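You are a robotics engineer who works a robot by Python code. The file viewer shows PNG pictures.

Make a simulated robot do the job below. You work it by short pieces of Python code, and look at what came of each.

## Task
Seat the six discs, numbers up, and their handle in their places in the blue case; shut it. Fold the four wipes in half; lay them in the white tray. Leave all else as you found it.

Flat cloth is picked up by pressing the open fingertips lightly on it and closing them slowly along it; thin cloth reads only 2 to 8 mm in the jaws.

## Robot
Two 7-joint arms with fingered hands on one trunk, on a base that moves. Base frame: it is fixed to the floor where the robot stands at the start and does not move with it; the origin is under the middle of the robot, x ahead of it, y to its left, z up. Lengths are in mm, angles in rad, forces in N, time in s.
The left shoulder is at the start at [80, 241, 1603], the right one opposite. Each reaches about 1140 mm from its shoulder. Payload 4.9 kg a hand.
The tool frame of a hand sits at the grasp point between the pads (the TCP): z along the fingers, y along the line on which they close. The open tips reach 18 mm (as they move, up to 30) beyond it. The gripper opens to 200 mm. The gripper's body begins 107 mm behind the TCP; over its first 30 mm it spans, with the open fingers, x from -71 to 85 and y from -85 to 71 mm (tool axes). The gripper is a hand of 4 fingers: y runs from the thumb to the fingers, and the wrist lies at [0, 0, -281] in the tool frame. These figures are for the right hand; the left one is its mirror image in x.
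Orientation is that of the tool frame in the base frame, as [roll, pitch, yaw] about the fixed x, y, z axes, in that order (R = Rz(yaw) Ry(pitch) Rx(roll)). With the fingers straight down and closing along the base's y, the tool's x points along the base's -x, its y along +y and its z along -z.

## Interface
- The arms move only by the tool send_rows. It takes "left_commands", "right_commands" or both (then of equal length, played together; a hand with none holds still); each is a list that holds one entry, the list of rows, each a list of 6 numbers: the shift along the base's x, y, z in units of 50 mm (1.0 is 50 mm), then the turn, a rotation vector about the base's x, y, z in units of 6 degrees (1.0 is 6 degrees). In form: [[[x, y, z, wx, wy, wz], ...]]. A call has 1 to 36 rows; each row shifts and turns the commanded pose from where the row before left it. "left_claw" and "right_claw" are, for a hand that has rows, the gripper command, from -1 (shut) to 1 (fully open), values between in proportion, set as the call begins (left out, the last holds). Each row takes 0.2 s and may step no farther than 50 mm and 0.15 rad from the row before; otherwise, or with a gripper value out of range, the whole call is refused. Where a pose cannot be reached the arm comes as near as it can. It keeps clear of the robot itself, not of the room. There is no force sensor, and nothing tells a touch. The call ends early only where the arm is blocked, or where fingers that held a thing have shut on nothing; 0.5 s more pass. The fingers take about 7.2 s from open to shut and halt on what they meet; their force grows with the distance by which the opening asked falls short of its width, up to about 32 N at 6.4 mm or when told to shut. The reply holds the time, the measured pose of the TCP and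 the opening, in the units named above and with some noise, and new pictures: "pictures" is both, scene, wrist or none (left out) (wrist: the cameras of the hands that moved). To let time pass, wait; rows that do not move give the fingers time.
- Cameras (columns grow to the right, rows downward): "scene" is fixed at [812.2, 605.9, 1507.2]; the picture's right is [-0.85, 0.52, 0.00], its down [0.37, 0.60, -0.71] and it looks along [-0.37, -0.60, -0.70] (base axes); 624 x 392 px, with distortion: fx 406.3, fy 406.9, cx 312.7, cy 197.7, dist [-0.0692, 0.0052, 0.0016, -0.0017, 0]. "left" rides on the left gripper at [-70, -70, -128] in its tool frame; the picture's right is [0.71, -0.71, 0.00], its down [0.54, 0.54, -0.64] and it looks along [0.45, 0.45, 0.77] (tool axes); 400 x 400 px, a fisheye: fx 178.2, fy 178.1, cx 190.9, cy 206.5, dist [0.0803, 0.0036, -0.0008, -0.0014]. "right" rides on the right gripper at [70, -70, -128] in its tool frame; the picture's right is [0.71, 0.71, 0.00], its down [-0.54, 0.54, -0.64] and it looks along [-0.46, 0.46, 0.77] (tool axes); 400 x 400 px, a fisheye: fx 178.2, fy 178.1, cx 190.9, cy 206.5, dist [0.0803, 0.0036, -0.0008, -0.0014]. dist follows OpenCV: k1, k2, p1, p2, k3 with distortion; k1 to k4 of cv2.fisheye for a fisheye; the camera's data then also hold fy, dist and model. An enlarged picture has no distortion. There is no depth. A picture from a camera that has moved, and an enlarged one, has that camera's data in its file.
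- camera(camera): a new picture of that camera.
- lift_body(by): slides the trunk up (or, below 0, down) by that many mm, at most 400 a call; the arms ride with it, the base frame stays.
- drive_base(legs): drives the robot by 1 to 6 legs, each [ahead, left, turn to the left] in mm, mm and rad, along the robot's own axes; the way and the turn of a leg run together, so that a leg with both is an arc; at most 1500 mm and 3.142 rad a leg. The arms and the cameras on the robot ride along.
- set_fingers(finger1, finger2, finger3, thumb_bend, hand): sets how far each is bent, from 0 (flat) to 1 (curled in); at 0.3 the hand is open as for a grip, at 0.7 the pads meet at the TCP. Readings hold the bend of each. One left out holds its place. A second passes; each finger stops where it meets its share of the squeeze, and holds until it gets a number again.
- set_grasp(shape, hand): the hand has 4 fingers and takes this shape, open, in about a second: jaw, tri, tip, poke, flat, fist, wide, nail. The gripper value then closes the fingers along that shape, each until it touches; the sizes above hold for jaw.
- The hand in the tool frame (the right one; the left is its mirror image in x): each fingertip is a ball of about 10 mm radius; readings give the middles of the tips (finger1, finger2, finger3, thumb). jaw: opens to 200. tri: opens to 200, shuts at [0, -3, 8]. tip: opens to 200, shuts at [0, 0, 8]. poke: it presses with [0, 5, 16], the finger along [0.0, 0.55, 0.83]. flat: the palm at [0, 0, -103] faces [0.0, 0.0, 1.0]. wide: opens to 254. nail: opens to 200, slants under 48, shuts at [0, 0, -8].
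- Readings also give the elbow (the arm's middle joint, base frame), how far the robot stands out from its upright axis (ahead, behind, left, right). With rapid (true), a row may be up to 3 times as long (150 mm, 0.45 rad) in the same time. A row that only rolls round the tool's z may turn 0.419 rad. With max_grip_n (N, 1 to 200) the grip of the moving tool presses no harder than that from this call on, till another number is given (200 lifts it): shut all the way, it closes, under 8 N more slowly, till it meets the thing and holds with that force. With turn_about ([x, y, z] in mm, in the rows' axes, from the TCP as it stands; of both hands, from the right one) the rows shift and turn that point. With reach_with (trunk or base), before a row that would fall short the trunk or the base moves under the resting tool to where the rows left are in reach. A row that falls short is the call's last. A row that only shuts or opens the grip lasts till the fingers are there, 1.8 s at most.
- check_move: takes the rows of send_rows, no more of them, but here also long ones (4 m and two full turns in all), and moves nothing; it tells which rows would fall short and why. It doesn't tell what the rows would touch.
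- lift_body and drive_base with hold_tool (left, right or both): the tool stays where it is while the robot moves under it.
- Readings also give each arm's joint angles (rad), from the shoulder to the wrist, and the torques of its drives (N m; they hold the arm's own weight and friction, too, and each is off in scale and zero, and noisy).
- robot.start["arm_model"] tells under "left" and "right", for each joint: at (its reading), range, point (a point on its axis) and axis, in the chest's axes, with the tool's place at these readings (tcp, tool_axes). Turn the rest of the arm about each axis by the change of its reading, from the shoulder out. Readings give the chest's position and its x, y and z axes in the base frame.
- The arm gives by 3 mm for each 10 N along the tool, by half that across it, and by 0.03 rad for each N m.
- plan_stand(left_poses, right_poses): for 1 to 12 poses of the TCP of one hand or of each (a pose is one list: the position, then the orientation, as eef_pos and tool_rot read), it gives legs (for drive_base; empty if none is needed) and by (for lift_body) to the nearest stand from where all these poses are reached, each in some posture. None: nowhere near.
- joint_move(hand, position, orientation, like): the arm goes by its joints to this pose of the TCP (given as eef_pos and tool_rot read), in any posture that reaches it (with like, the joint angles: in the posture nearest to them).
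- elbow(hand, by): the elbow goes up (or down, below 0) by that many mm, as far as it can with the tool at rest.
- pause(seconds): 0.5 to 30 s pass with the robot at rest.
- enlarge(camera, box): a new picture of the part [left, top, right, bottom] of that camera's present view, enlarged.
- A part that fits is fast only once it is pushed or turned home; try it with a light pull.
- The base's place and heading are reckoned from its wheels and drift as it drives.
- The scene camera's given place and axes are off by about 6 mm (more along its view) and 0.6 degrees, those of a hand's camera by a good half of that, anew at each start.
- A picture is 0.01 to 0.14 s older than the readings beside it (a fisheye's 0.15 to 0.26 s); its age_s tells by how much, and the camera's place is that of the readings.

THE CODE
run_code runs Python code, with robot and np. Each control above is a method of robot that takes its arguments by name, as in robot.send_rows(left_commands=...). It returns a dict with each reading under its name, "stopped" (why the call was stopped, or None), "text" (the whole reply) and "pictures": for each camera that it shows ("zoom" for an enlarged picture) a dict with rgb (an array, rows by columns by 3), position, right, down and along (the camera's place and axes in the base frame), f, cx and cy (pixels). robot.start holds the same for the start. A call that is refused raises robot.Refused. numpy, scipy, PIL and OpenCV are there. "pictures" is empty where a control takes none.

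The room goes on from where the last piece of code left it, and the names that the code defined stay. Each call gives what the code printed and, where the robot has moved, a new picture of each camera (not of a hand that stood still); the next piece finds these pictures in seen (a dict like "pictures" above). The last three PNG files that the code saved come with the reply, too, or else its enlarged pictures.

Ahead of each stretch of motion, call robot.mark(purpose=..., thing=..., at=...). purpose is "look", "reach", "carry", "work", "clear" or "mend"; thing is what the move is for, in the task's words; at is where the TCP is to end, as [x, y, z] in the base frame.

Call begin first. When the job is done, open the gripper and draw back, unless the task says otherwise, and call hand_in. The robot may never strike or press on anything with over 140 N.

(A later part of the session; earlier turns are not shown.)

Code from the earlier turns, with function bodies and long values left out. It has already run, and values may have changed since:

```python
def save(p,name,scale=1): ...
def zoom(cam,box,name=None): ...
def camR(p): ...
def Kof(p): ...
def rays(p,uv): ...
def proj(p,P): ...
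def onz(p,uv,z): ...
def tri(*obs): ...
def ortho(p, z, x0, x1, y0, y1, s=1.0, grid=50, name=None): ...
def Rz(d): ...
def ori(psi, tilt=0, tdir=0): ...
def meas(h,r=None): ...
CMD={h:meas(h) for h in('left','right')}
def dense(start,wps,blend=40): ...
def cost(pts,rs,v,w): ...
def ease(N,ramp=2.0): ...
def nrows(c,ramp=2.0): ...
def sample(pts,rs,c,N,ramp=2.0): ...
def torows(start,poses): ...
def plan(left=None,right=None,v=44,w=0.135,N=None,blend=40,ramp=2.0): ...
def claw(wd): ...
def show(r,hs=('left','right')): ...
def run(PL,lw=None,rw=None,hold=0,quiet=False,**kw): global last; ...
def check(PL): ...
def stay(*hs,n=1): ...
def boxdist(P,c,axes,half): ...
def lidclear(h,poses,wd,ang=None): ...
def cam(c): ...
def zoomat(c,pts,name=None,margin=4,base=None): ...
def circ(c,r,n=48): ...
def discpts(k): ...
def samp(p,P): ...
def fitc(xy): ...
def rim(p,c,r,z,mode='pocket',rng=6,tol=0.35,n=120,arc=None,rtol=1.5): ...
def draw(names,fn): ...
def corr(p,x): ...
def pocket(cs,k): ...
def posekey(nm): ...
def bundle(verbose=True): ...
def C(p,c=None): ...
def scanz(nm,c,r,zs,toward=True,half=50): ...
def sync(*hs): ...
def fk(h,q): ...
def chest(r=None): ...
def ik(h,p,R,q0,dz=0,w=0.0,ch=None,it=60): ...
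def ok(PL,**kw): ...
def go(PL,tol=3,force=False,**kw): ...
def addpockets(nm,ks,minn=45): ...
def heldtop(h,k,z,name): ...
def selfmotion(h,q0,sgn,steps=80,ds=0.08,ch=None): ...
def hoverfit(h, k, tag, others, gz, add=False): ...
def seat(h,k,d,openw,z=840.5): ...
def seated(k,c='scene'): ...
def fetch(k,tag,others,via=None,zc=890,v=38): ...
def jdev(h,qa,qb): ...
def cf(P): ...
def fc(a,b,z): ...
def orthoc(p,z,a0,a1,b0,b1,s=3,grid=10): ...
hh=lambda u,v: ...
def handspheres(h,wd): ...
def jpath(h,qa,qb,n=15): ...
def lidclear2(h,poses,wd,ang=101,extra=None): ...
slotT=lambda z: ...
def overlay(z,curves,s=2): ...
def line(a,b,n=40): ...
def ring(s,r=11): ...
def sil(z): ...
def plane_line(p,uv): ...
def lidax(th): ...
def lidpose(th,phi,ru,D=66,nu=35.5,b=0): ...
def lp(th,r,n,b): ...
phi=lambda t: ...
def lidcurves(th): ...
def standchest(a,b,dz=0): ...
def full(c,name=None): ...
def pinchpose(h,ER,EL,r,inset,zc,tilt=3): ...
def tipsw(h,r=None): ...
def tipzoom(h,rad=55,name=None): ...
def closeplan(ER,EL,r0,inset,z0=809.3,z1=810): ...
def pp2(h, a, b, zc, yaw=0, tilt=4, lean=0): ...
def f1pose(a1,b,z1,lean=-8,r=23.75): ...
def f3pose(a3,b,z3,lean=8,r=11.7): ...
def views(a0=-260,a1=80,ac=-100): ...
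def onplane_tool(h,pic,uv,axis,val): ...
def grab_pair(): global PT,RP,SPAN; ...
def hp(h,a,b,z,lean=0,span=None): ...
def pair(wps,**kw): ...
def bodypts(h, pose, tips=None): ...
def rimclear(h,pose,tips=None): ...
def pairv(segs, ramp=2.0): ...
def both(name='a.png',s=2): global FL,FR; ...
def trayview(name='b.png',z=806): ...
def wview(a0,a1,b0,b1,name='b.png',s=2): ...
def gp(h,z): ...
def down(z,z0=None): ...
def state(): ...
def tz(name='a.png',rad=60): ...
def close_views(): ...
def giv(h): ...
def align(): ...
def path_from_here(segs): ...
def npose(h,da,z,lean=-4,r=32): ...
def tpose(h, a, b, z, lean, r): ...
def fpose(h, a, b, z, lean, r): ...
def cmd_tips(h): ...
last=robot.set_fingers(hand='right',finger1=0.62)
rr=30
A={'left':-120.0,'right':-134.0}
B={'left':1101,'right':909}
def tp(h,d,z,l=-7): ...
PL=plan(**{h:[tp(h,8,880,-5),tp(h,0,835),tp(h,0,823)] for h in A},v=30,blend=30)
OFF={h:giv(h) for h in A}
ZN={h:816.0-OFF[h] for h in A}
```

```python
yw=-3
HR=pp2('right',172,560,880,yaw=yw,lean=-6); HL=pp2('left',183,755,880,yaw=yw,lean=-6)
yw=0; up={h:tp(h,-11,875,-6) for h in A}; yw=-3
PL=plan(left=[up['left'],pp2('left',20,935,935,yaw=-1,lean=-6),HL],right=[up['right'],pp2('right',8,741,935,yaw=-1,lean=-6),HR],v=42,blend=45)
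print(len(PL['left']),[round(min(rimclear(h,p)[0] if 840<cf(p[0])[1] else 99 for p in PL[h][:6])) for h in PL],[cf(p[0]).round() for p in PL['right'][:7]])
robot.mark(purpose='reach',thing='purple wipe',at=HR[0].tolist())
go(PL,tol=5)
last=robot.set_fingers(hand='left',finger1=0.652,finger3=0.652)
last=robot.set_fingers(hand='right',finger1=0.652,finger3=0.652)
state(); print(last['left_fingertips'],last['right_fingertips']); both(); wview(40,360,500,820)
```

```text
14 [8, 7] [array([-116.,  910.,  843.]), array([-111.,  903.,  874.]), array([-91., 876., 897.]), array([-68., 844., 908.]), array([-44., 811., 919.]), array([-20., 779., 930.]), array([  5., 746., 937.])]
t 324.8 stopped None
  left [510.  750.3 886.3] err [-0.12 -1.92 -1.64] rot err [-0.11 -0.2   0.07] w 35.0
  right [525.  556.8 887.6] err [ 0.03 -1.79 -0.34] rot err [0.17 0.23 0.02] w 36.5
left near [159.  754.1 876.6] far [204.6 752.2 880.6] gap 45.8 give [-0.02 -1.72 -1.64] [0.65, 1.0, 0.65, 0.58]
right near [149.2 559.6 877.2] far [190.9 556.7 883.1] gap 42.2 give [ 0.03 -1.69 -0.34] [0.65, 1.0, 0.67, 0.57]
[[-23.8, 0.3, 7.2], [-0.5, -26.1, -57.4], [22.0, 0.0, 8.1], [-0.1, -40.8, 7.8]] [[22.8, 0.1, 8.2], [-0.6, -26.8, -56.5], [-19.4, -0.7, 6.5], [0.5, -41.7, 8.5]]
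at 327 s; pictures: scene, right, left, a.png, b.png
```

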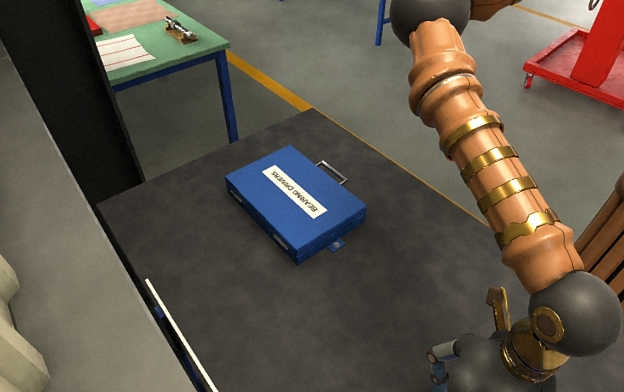

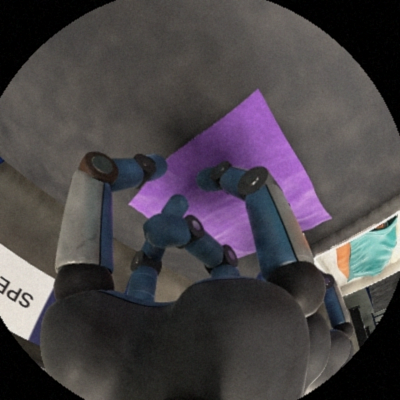

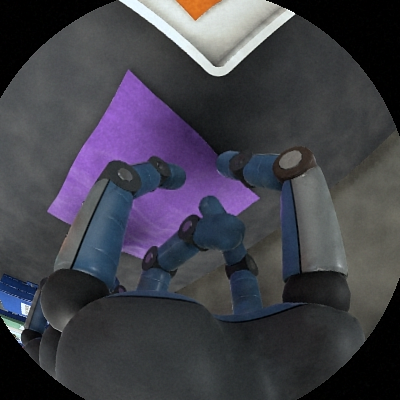

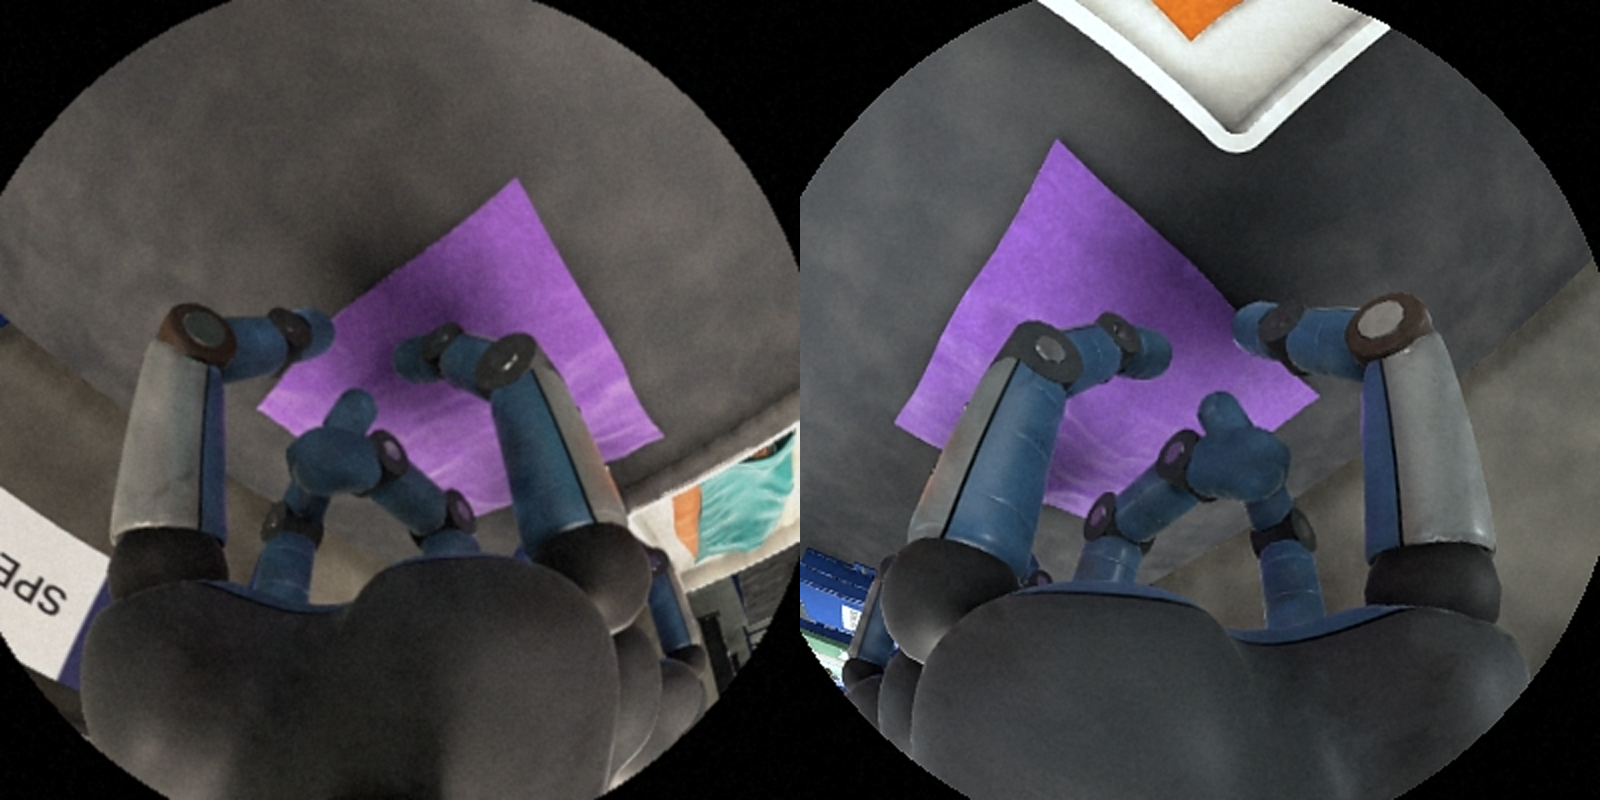

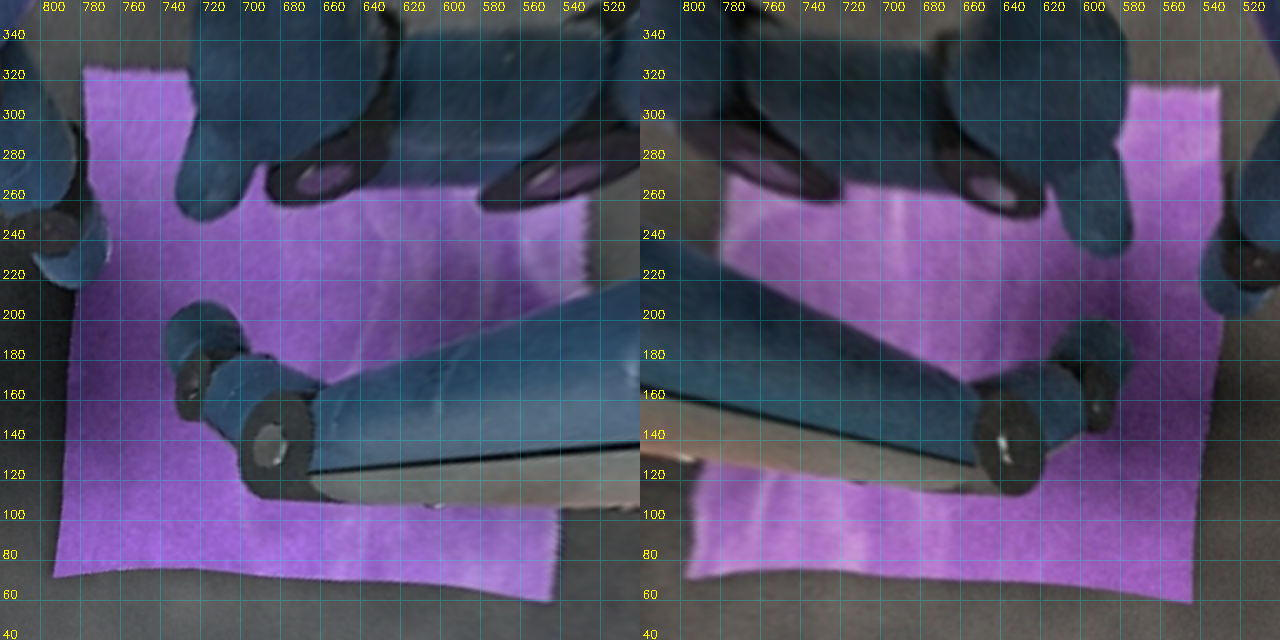

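```python
yw=-3.2; rr=22.3
A={'right':152.0,'left':163.5}; B={'right':561.0,'left':759.0}
def tq(h,d,z,l=-8): return tpose(h,A[h]+d*np.cos(np.radians(yw)),B[h]+d*np.sin(np.radians(yw)),z,l,rr)
go(plan(**{h:[tq(h,0,835),tq(h,0,816)] for h in A},v=16),tol=4)
state(); OFF={h:giv(h) for h in A}
ZN={h:810.9-OFF[h] for h in A}
run({h:[tq(h,0,814),tq(h,0,ZN[h])] for h in A},quiet=True)
state(); print({h:round(giv(h)-OFF[h],2) for h in A}); both(); wview(40,360,500,820)
```

```text
t 328.3 stopped None
  left [512.1 753.9 824.7] err [ 0.1  -1.38 -2.31] rot err [ 0.1  -0.01  0.01] w 31.5
  right [526.2 557.  825.9] err [-0.56 -1.61 -1.11] rot err [ 0.4   0.12 -0.26] w 32.3
left near [161.8 757.4 814.2] far [207.2 755.2 819.8] gap 45.8 give [ 0.1  -1.38 -2.31] [0.65, 1.0, 0.65, 0.58]
right near [150.8 559.8 814.7] far [195.3 556.1 820.7] gap 45.1 give [-0.56 -1.61 -1.11] [0.65, 1.0, 0.65, 0.57]
left near [163.2 757.4 811.2] far [207.  755.1 817.6] gap 44.3 give [-0.1  -1.48 -1.71] [0.65, 1.0, 0.65, 0.58]
right near [150.8 559.8 811.4] far [195.3 556.1 817.4] gap 45.1 give [-0.56 -1.61 -0.41] [0.65, 1.0, 0.65, 0.57]
{'right': np.float64(0.69), 'left': np.float64(0.59)}
at 329 s; pictures: scene, right, left, a.png, b.png
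```

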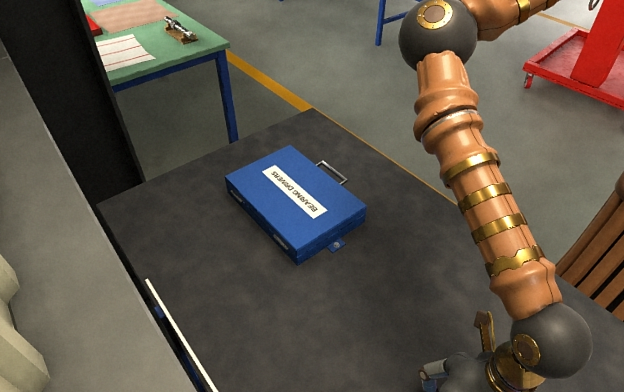

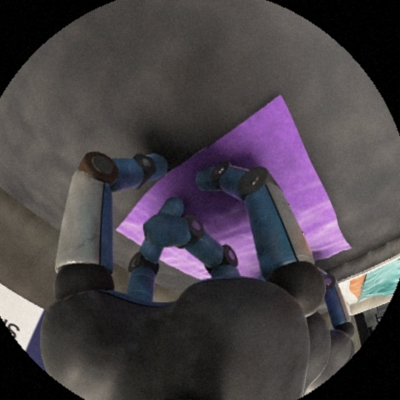

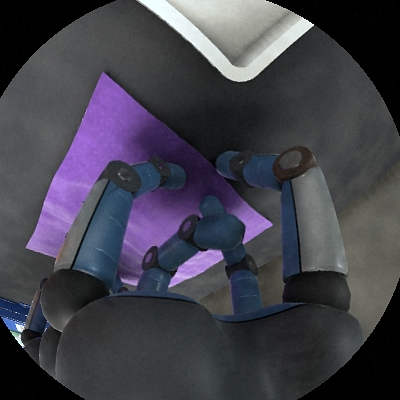

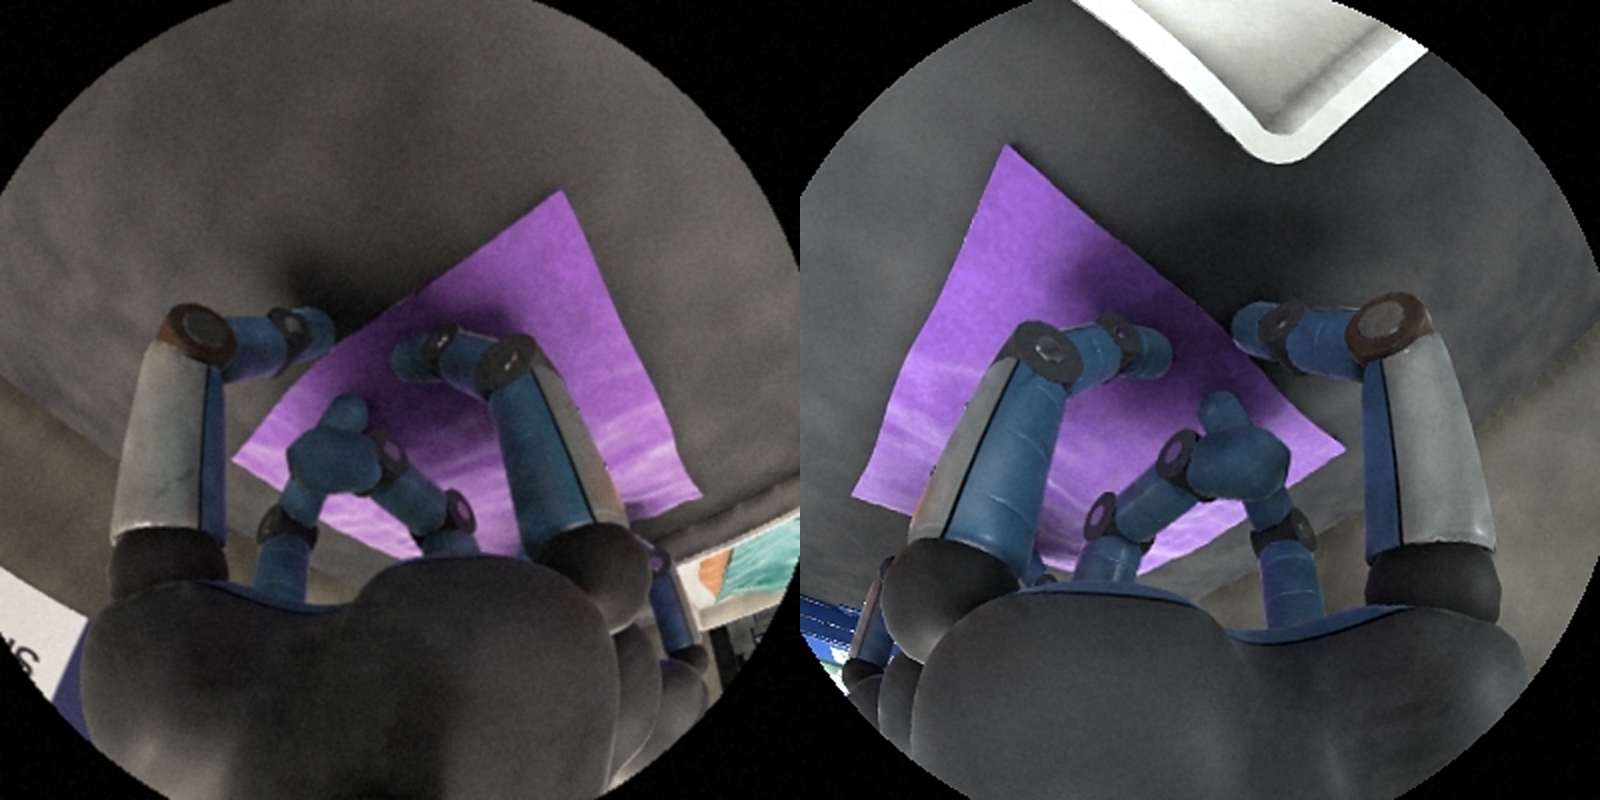

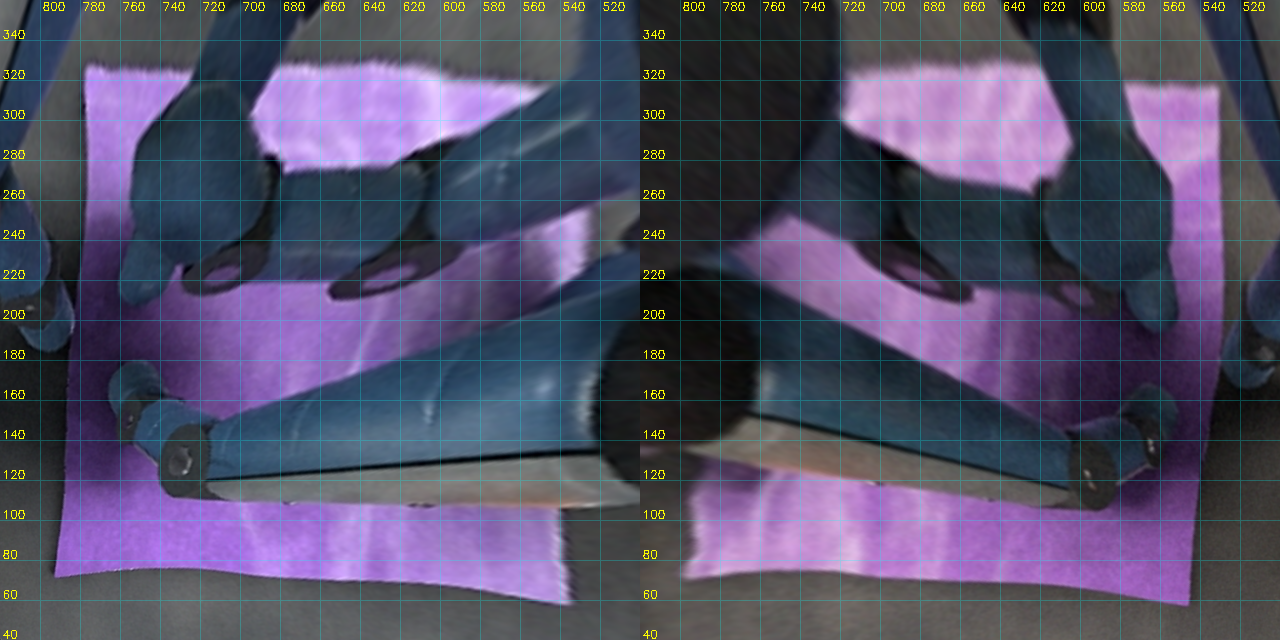

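```python
go({h:[tq(h,d,ZN[h]) for d in(3,9,15,21,27,32)] for h in A},tol=6)
state(); both(); wview(40,360,500,820)
G={h:(A[h]+52,B[h]-3) for h in A}
close_views()
```

```text
t 330.5 stopped None
  right [557.7 559.9 822.9] err [-0.96 -1.18 -0.11] rot err [ 0.5   0.36 -0.36] w 32.7
  left [544.7 756.4 822.7] err [ 0.79 -1.34 -1.51] rot err [ 0.1  -0.01  0.01] w 31.5
left near [195.4 755.2 812.1] far [239.9 753.3 817.8] gap 44.9 give [ 0.79 -1.34 -1.51] [0.65, 1.0, 0.65, 0.58]
right near [181.9 558.5 812. ] far [226.9 554.8 817.6] gap 45.5 give [-0.96 -1.18 -0.11] [0.65, 1.0, 0.65, 0.57]
at 331 s; pictures: scene, right, left, b.png, a.png
```

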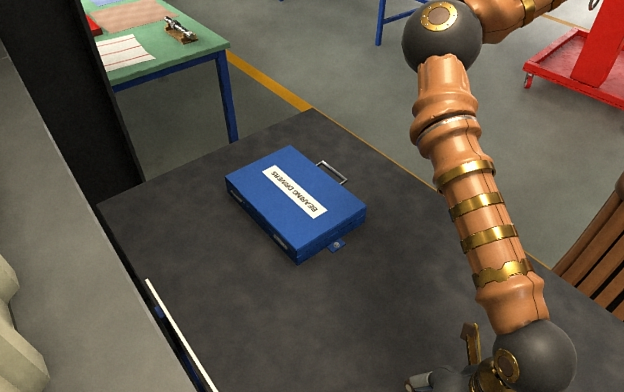

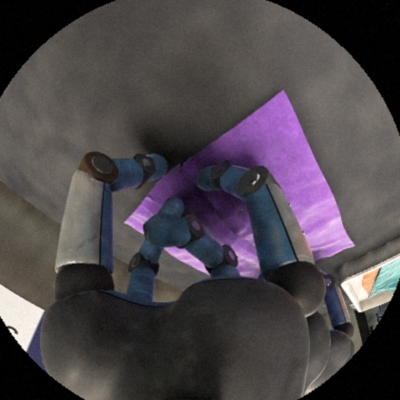

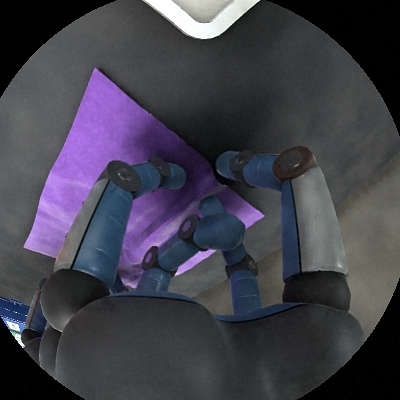

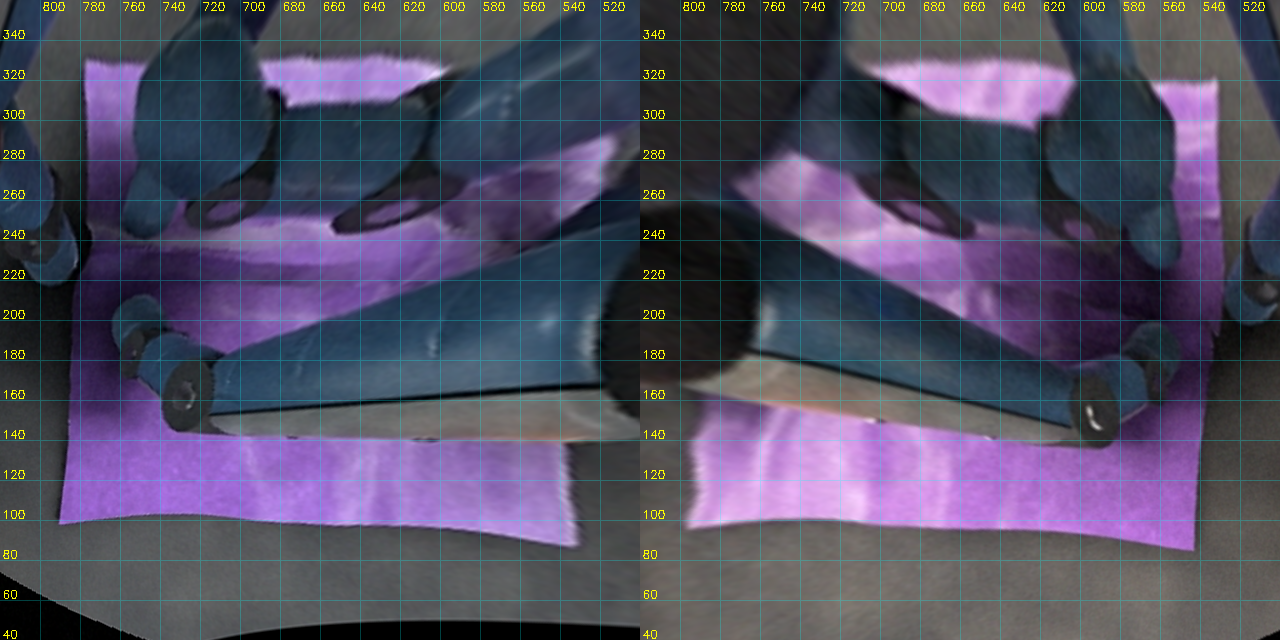

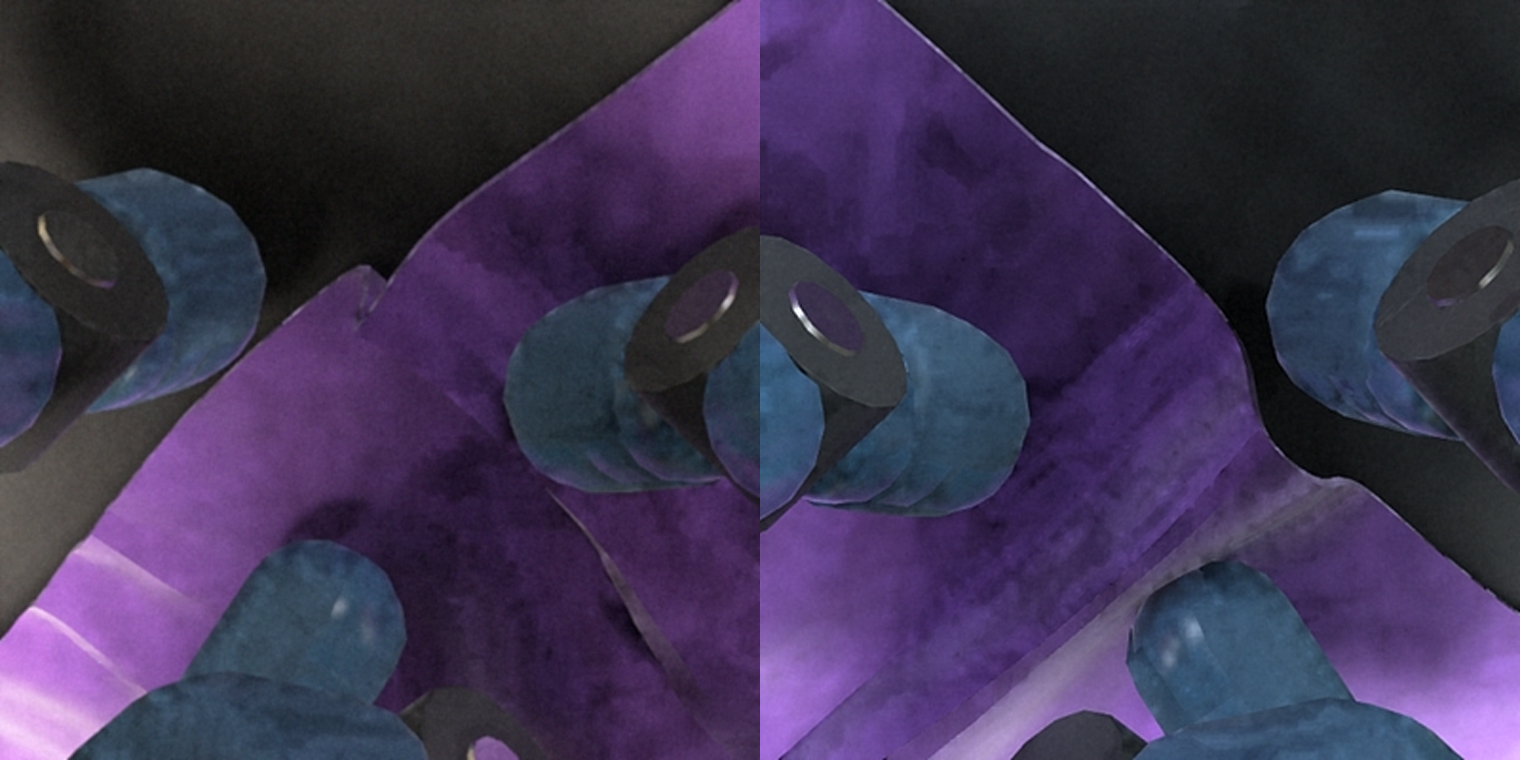

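```python
cy,sy=np.cos(np.radians(yw)),np.sin(np.radians(yw))
def fq(h,d,z,l): return fpose(h,A[h]+(76.2+d)*cy,B[h]+(76.2+d)*sy,z-OFF[h],l,rr)
DF={'right':23,'left':20}
PL={h:[fq(h,0,815.6,-4),fq(h,0,812.8,0.5),fq(h,0,811.3,3.5),fq(h,0,810.7,4)]+[fq(h,-DF[h]*f,810.7,4) for f in(0.1,0.35,0.63,0.88,1)] for h in A}
go(PL,tol=6)
state(); both(); wview(40,360,500,820)
G={h:(A[h]+35,B[h]-3) for h in A}
close_views()
```

```text
t 332.8 stopped None
  right [537.7 557.9 821.8] err [ 0.44 -1.53  0.48] rot err [ 0.43 -0.24 -0.23] w 32.7
  left [526.4 754.7 821.6] err [ 0.9  -1.62 -0.92] rot err [ 0.12 -0.27 -0.12] w 31.5
left near [175.3 756.1 815.6] far [221.2 754.  812. ] gap 46.1 give [ 0.9  -1.62 -0.92] [0.65, 1.0, 0.65, 0.58]
right near [160.7 559.1 815.2] far [205.7 556.2 811.7] gap 45.3 give [ 0.44 -1.53  0.48] [0.65, 1.0, 0.64, 0.57]
at 333 s; pictures: scene, right, left, b.png, a.png
```

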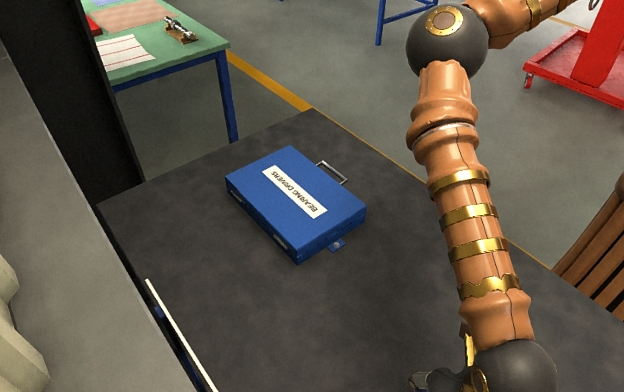

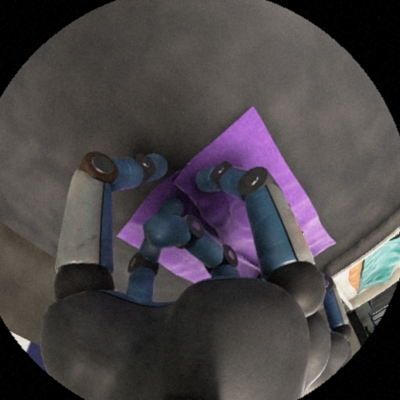

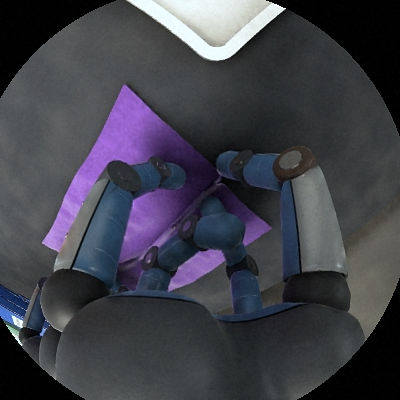

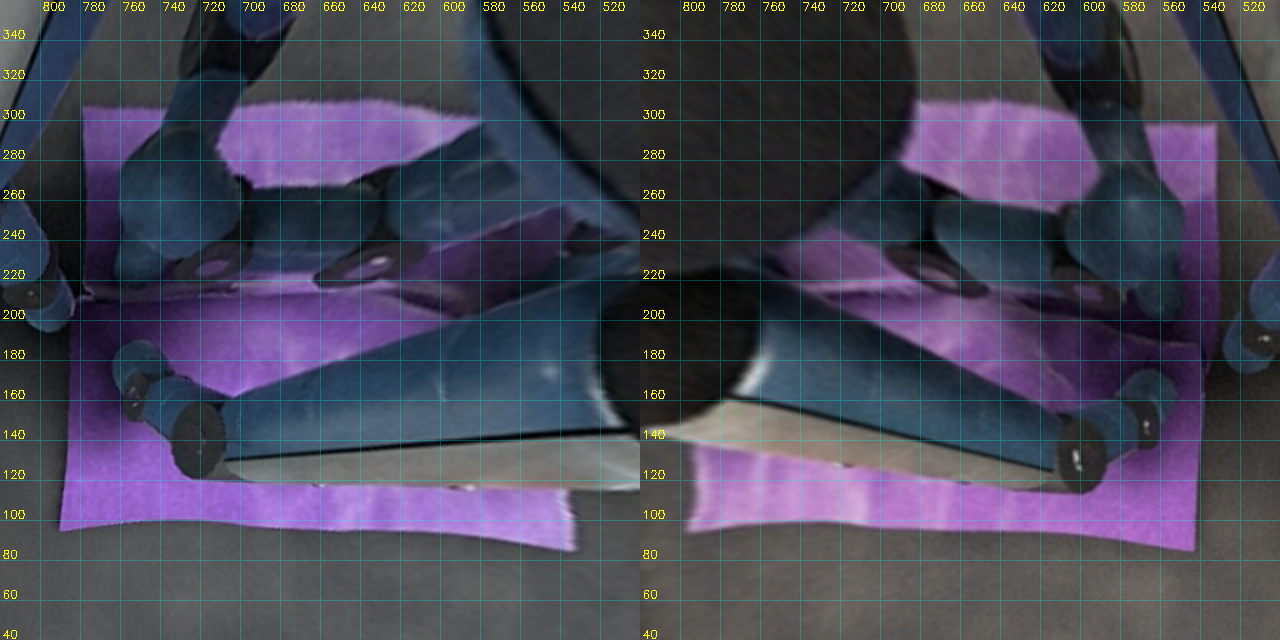

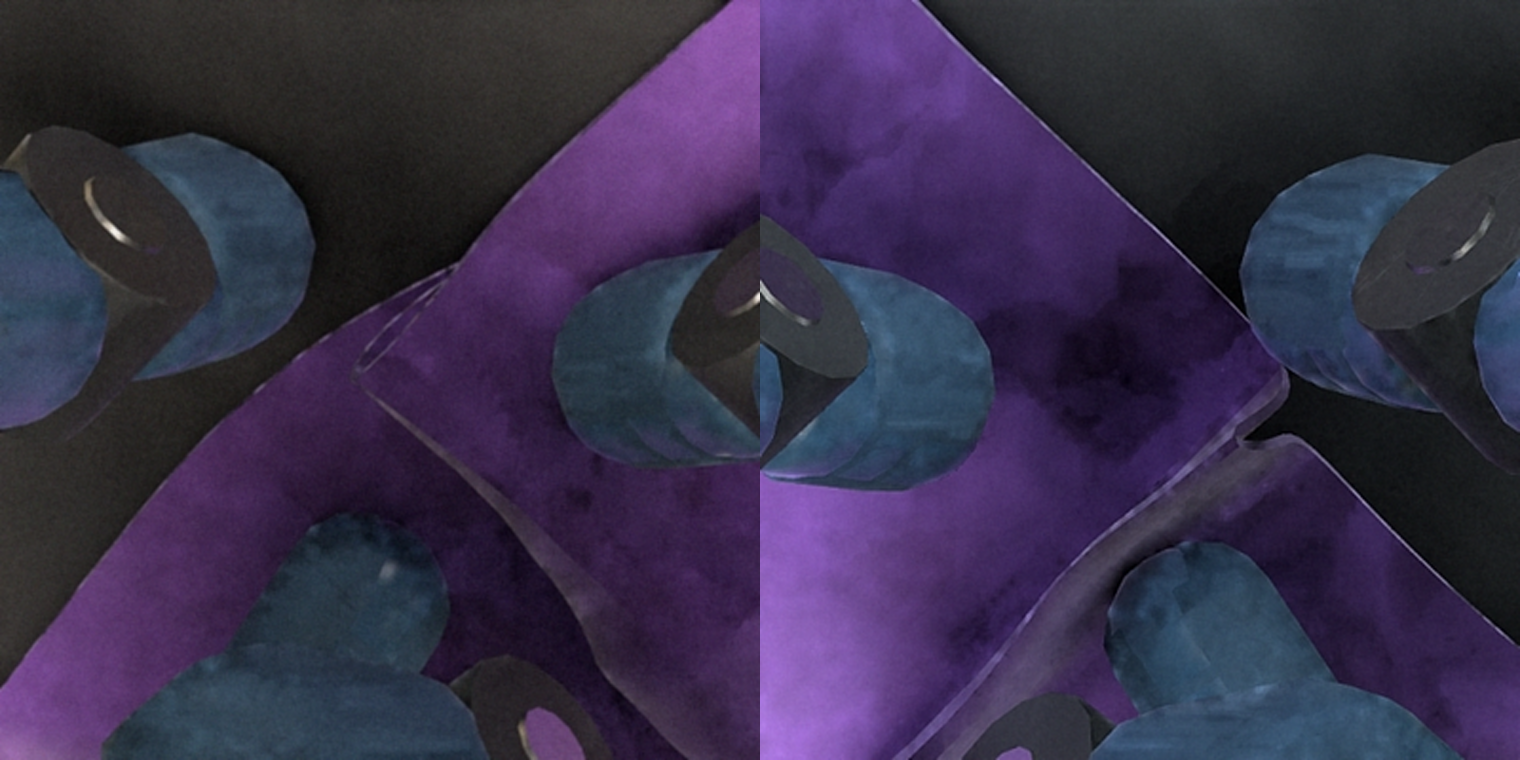

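```python
def nq(h,d,z,l): return tq(h,d,z-OFF[h],l)
d0=76.2-20-44.5
PL={'left':[nq('left',d0,813.5,0.5),nq('left',d0,811.5,-3),nq('left',d0,810.7,-4),nq('left',d0+3,810.7,-4),nq('left',d0+8,810.7,-4),nq('left',d0+12,810.8,-3.5),nq('left',d0+12,811.3,-1.5)],
    'right':[fq('right',-23,z,l) for z,l in((811.0,3.4),(811.2,2.8),(811.3,2.2),(811.4,1.6),(811.4,1.0),(811.4,0.5),(811.4,0.2))]}
go(PL,tol=6); state()
last=robot.set_fingers(hand='left',finger1=0.72,finger3=0.72)
last=robot.set_fingers(hand='right',finger1=0.72,finger3=0.72)
state(); both(); wview(40,360,500,820)
G={'left':(209,756),'right':(183,558)}
close_views()
```

```text
t 334.6 stopped None
  left [536.7 755.4 820.4] err [-0.04 -1.79 -1.77] rot err [-0.12 -0.11 -0.12] w 31.2
  right [536.9 557.7 820.4] err [ 0.22 -1.68 -0.16] rot err [ 0.41  0.12 -0.2 ] w 32.7
left near [187.8 756.1 811.9] far [231.3 754.2 813. ] gap 43.5 give [-0.04 -1.79 -1.77] [0.65, 1.0, 0.65, 0.58]
right near [160.3 559.  812.4] far [204.2 556.4 812.4] gap 44.0 give [ 0.22 -1.68 -0.16] [0.65, 1.0, 0.65, 0.57]
left near [199.4 755.3 812.2] far [218.8 754.8 813.1] gap 19.4 give [ 0.36 -1.59 -1.67] [0.7, 1.0, 0.71, 0.58]
right near [174.2 557.9 813.8] far [193.7 556.6 812.2] gap 19.6 give [ 0.22 -1.78 -0.16] [0.71, 1.0, 0.69, 0.57]
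at 337 s; pictures: scene, right, left, b.png, a.png
```

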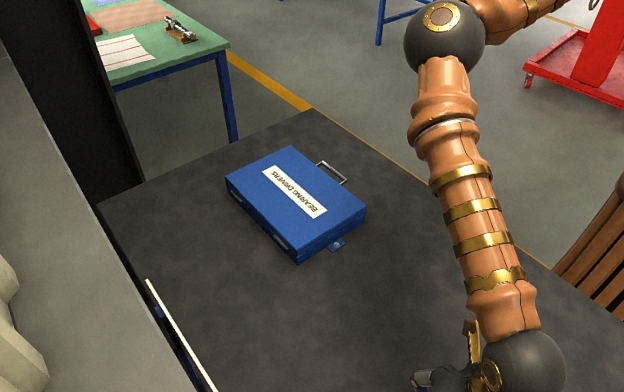

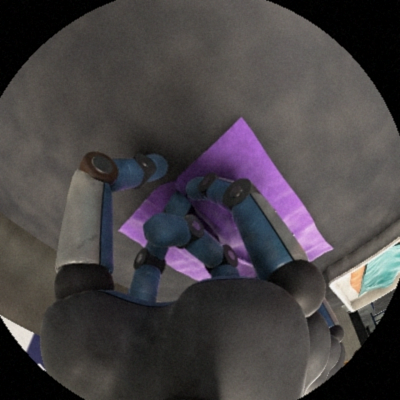

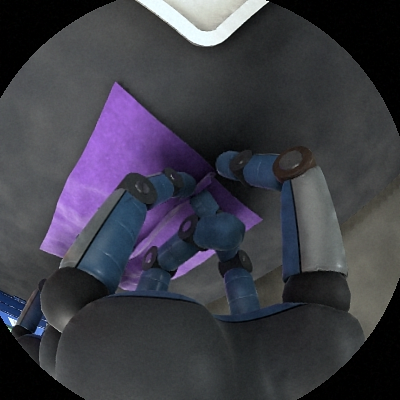

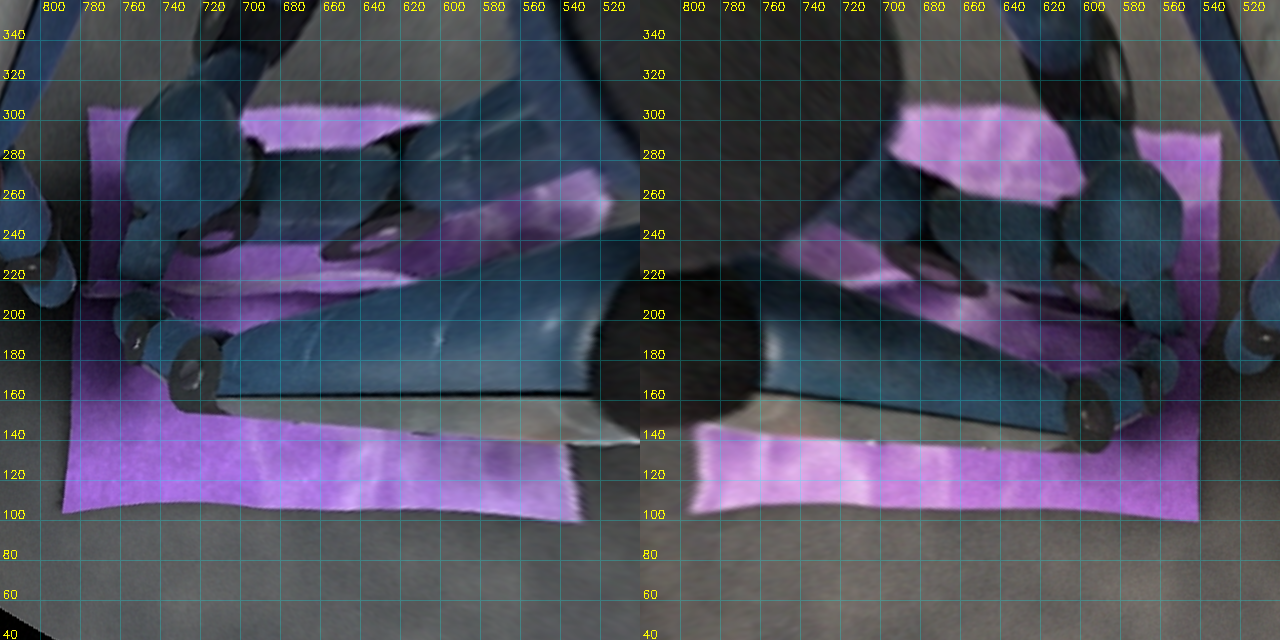

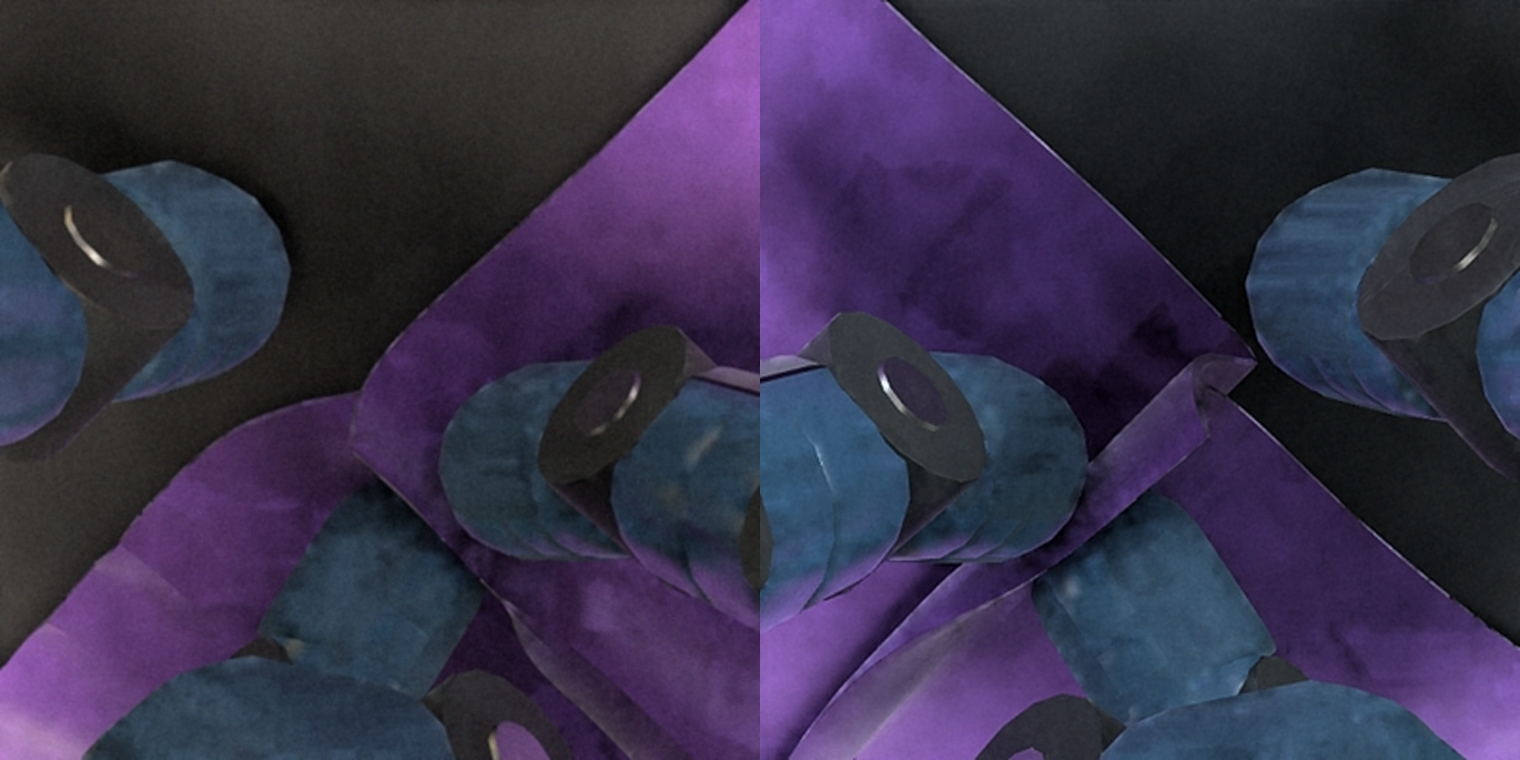

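```python
P0={h:CMD[h] for h in A}
robot.mark(purpose='work',thing='purple wipe (fold in half)',at=(P0['right'][0]+[0,0,40]).tolist())
go({h:[(P0[h][0]+[0,0,dz],P0[h][1]) for dz in(1.5,4,9,17,27,36,41)] for h in A},tol=5)
state(); both(); wview(40,360,500,820); close_views()
```

```text
t 338.6 stopped None
  right [536.2 557.9 860.6] err [-0.48 -1.48 -0.96] rot err [ 0.4   0.23 -0.2 ] w 28.1
  left [537.7 755.7 861.6] err [ 0.96 -1.49 -1.57] rot err [-0.11 -0.23 -0.12] w 26.6
left near [200.  755.3 853.3] far [219.4 754.9 854.2] gap 19.4 give [ 0.96 -1.49 -1.57] [0.7, 1.0, 0.71, 0.58]
right near [173.6 558.3 854. ] far [193.  557.  852.4] gap 19.6 give [-0.48 -1.48 -0.96] [0.7, 1.0, 0.69, 0.57]
at 339 s; pictures: scene, right, left, b.png, a.png
```

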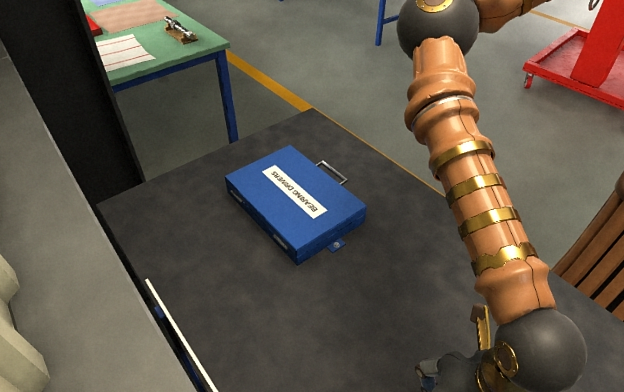

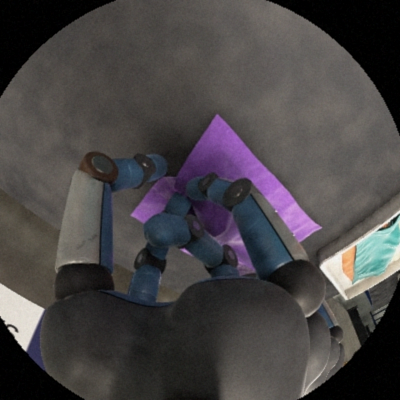

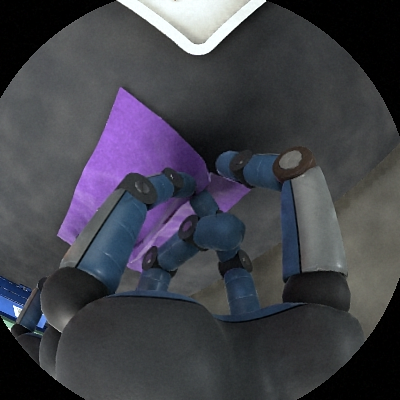

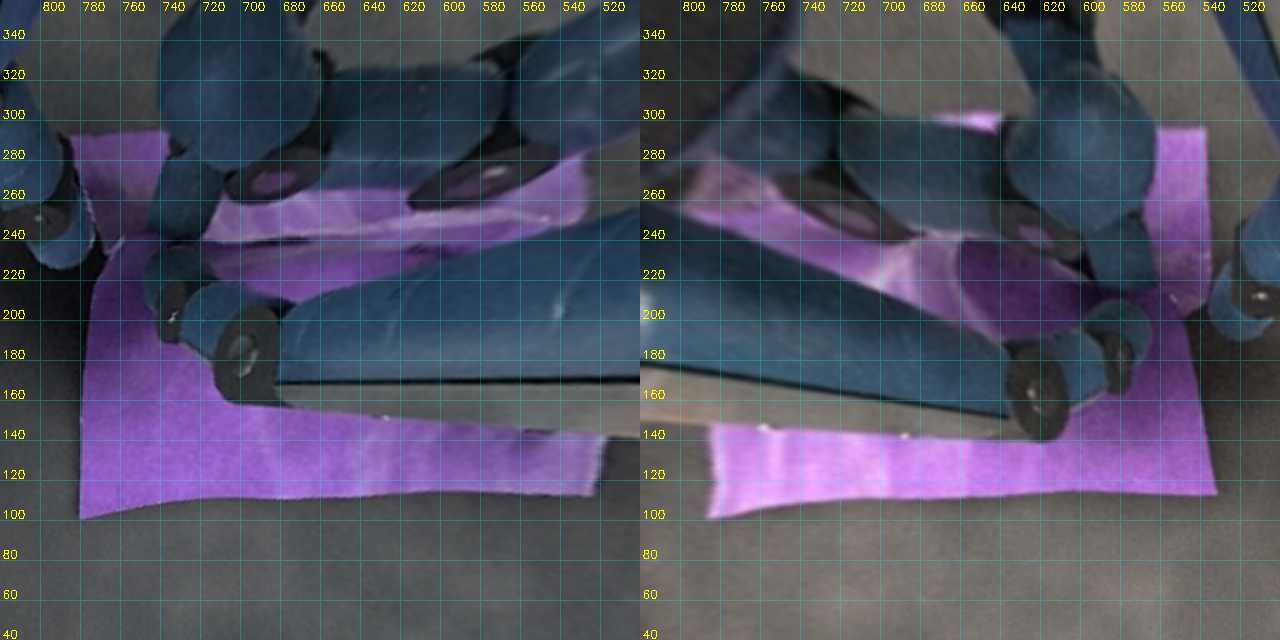

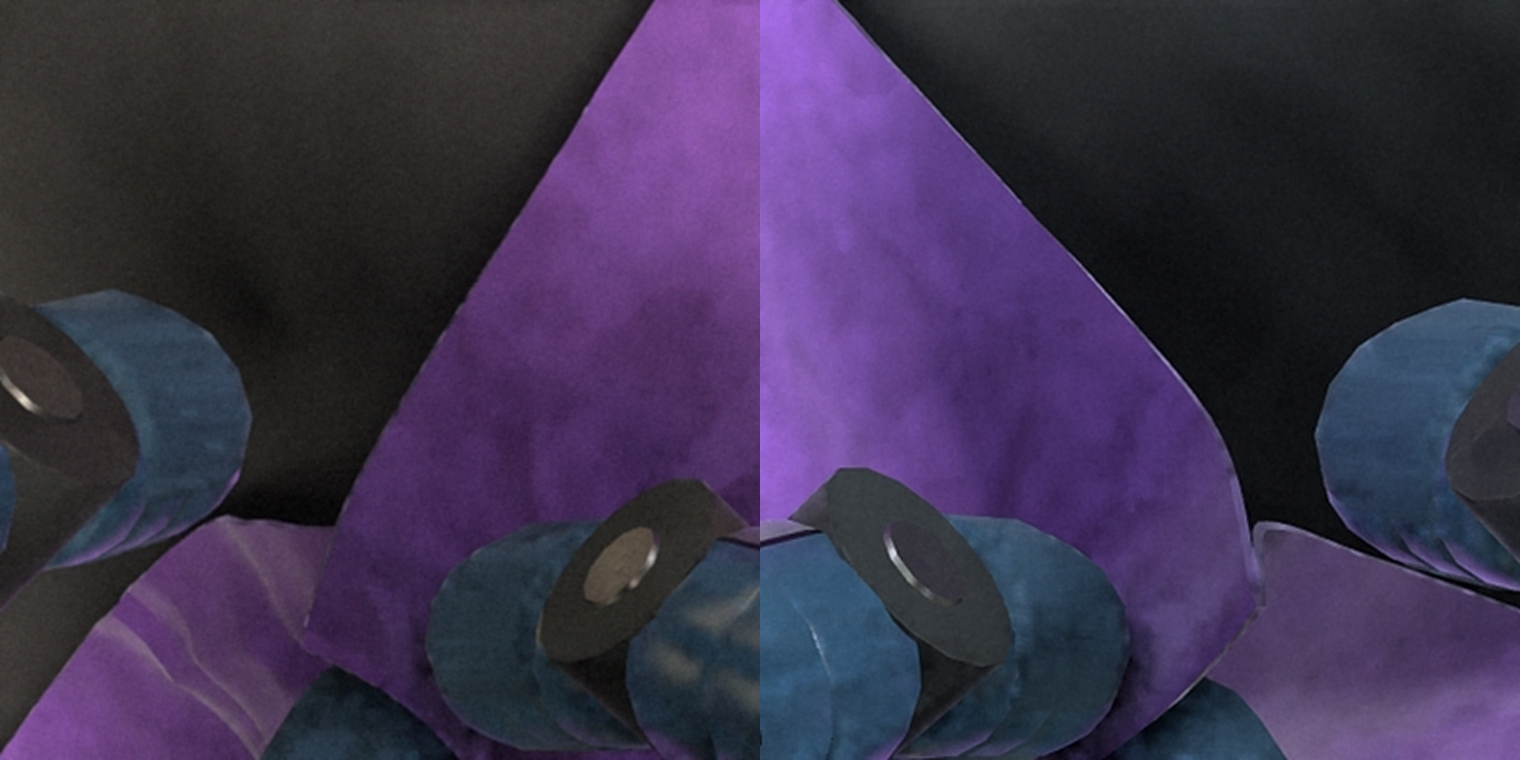

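```python
robot.mark(purpose='mend',thing='purple wipe (ridge askew, draw it flat)',at=tpose('right',65,562,811,-8,rr)[0].tolist())
go({h:[(P0[h][0]+[0,0,dz],P0[h][1]) for dz in(35,24,13,7)] for h in A},tol=5)
last=robot.set_fingers(hand='left',finger1=0.652)
last=robot.set_fingers(hand='right',finger1=0.652)
state(); both(); wview(40,360,500,820); close_views()
```

```text
t 339.9 stopped None
  right [536.2 558.3 827. ] err [-0.48 -1.08 -0.56] rot err [ 0.4   0.23 -0.2 ] w 28.1
  left [537.3 756.  827.4] err [ 0.56 -1.19 -1.77] rot err [-0.12 -0.11 -0.12] w 26.6
left near [187.7 755.9 819.5] far [215.9 754.8 822.8] gap 28.4 give [ 0.66 -1.09 -1.57] [0.65, 1.0, 0.72, 0.58]
right near [161.5 559.5 819.6] far [188.3 558.8 822.7] gap 26.9 give [-0.38 -1.08 -0.46] [0.66, 1.0, 0.72, 0.57]
at 342 s; pictures: scene, right, left, b.png, a.png
```

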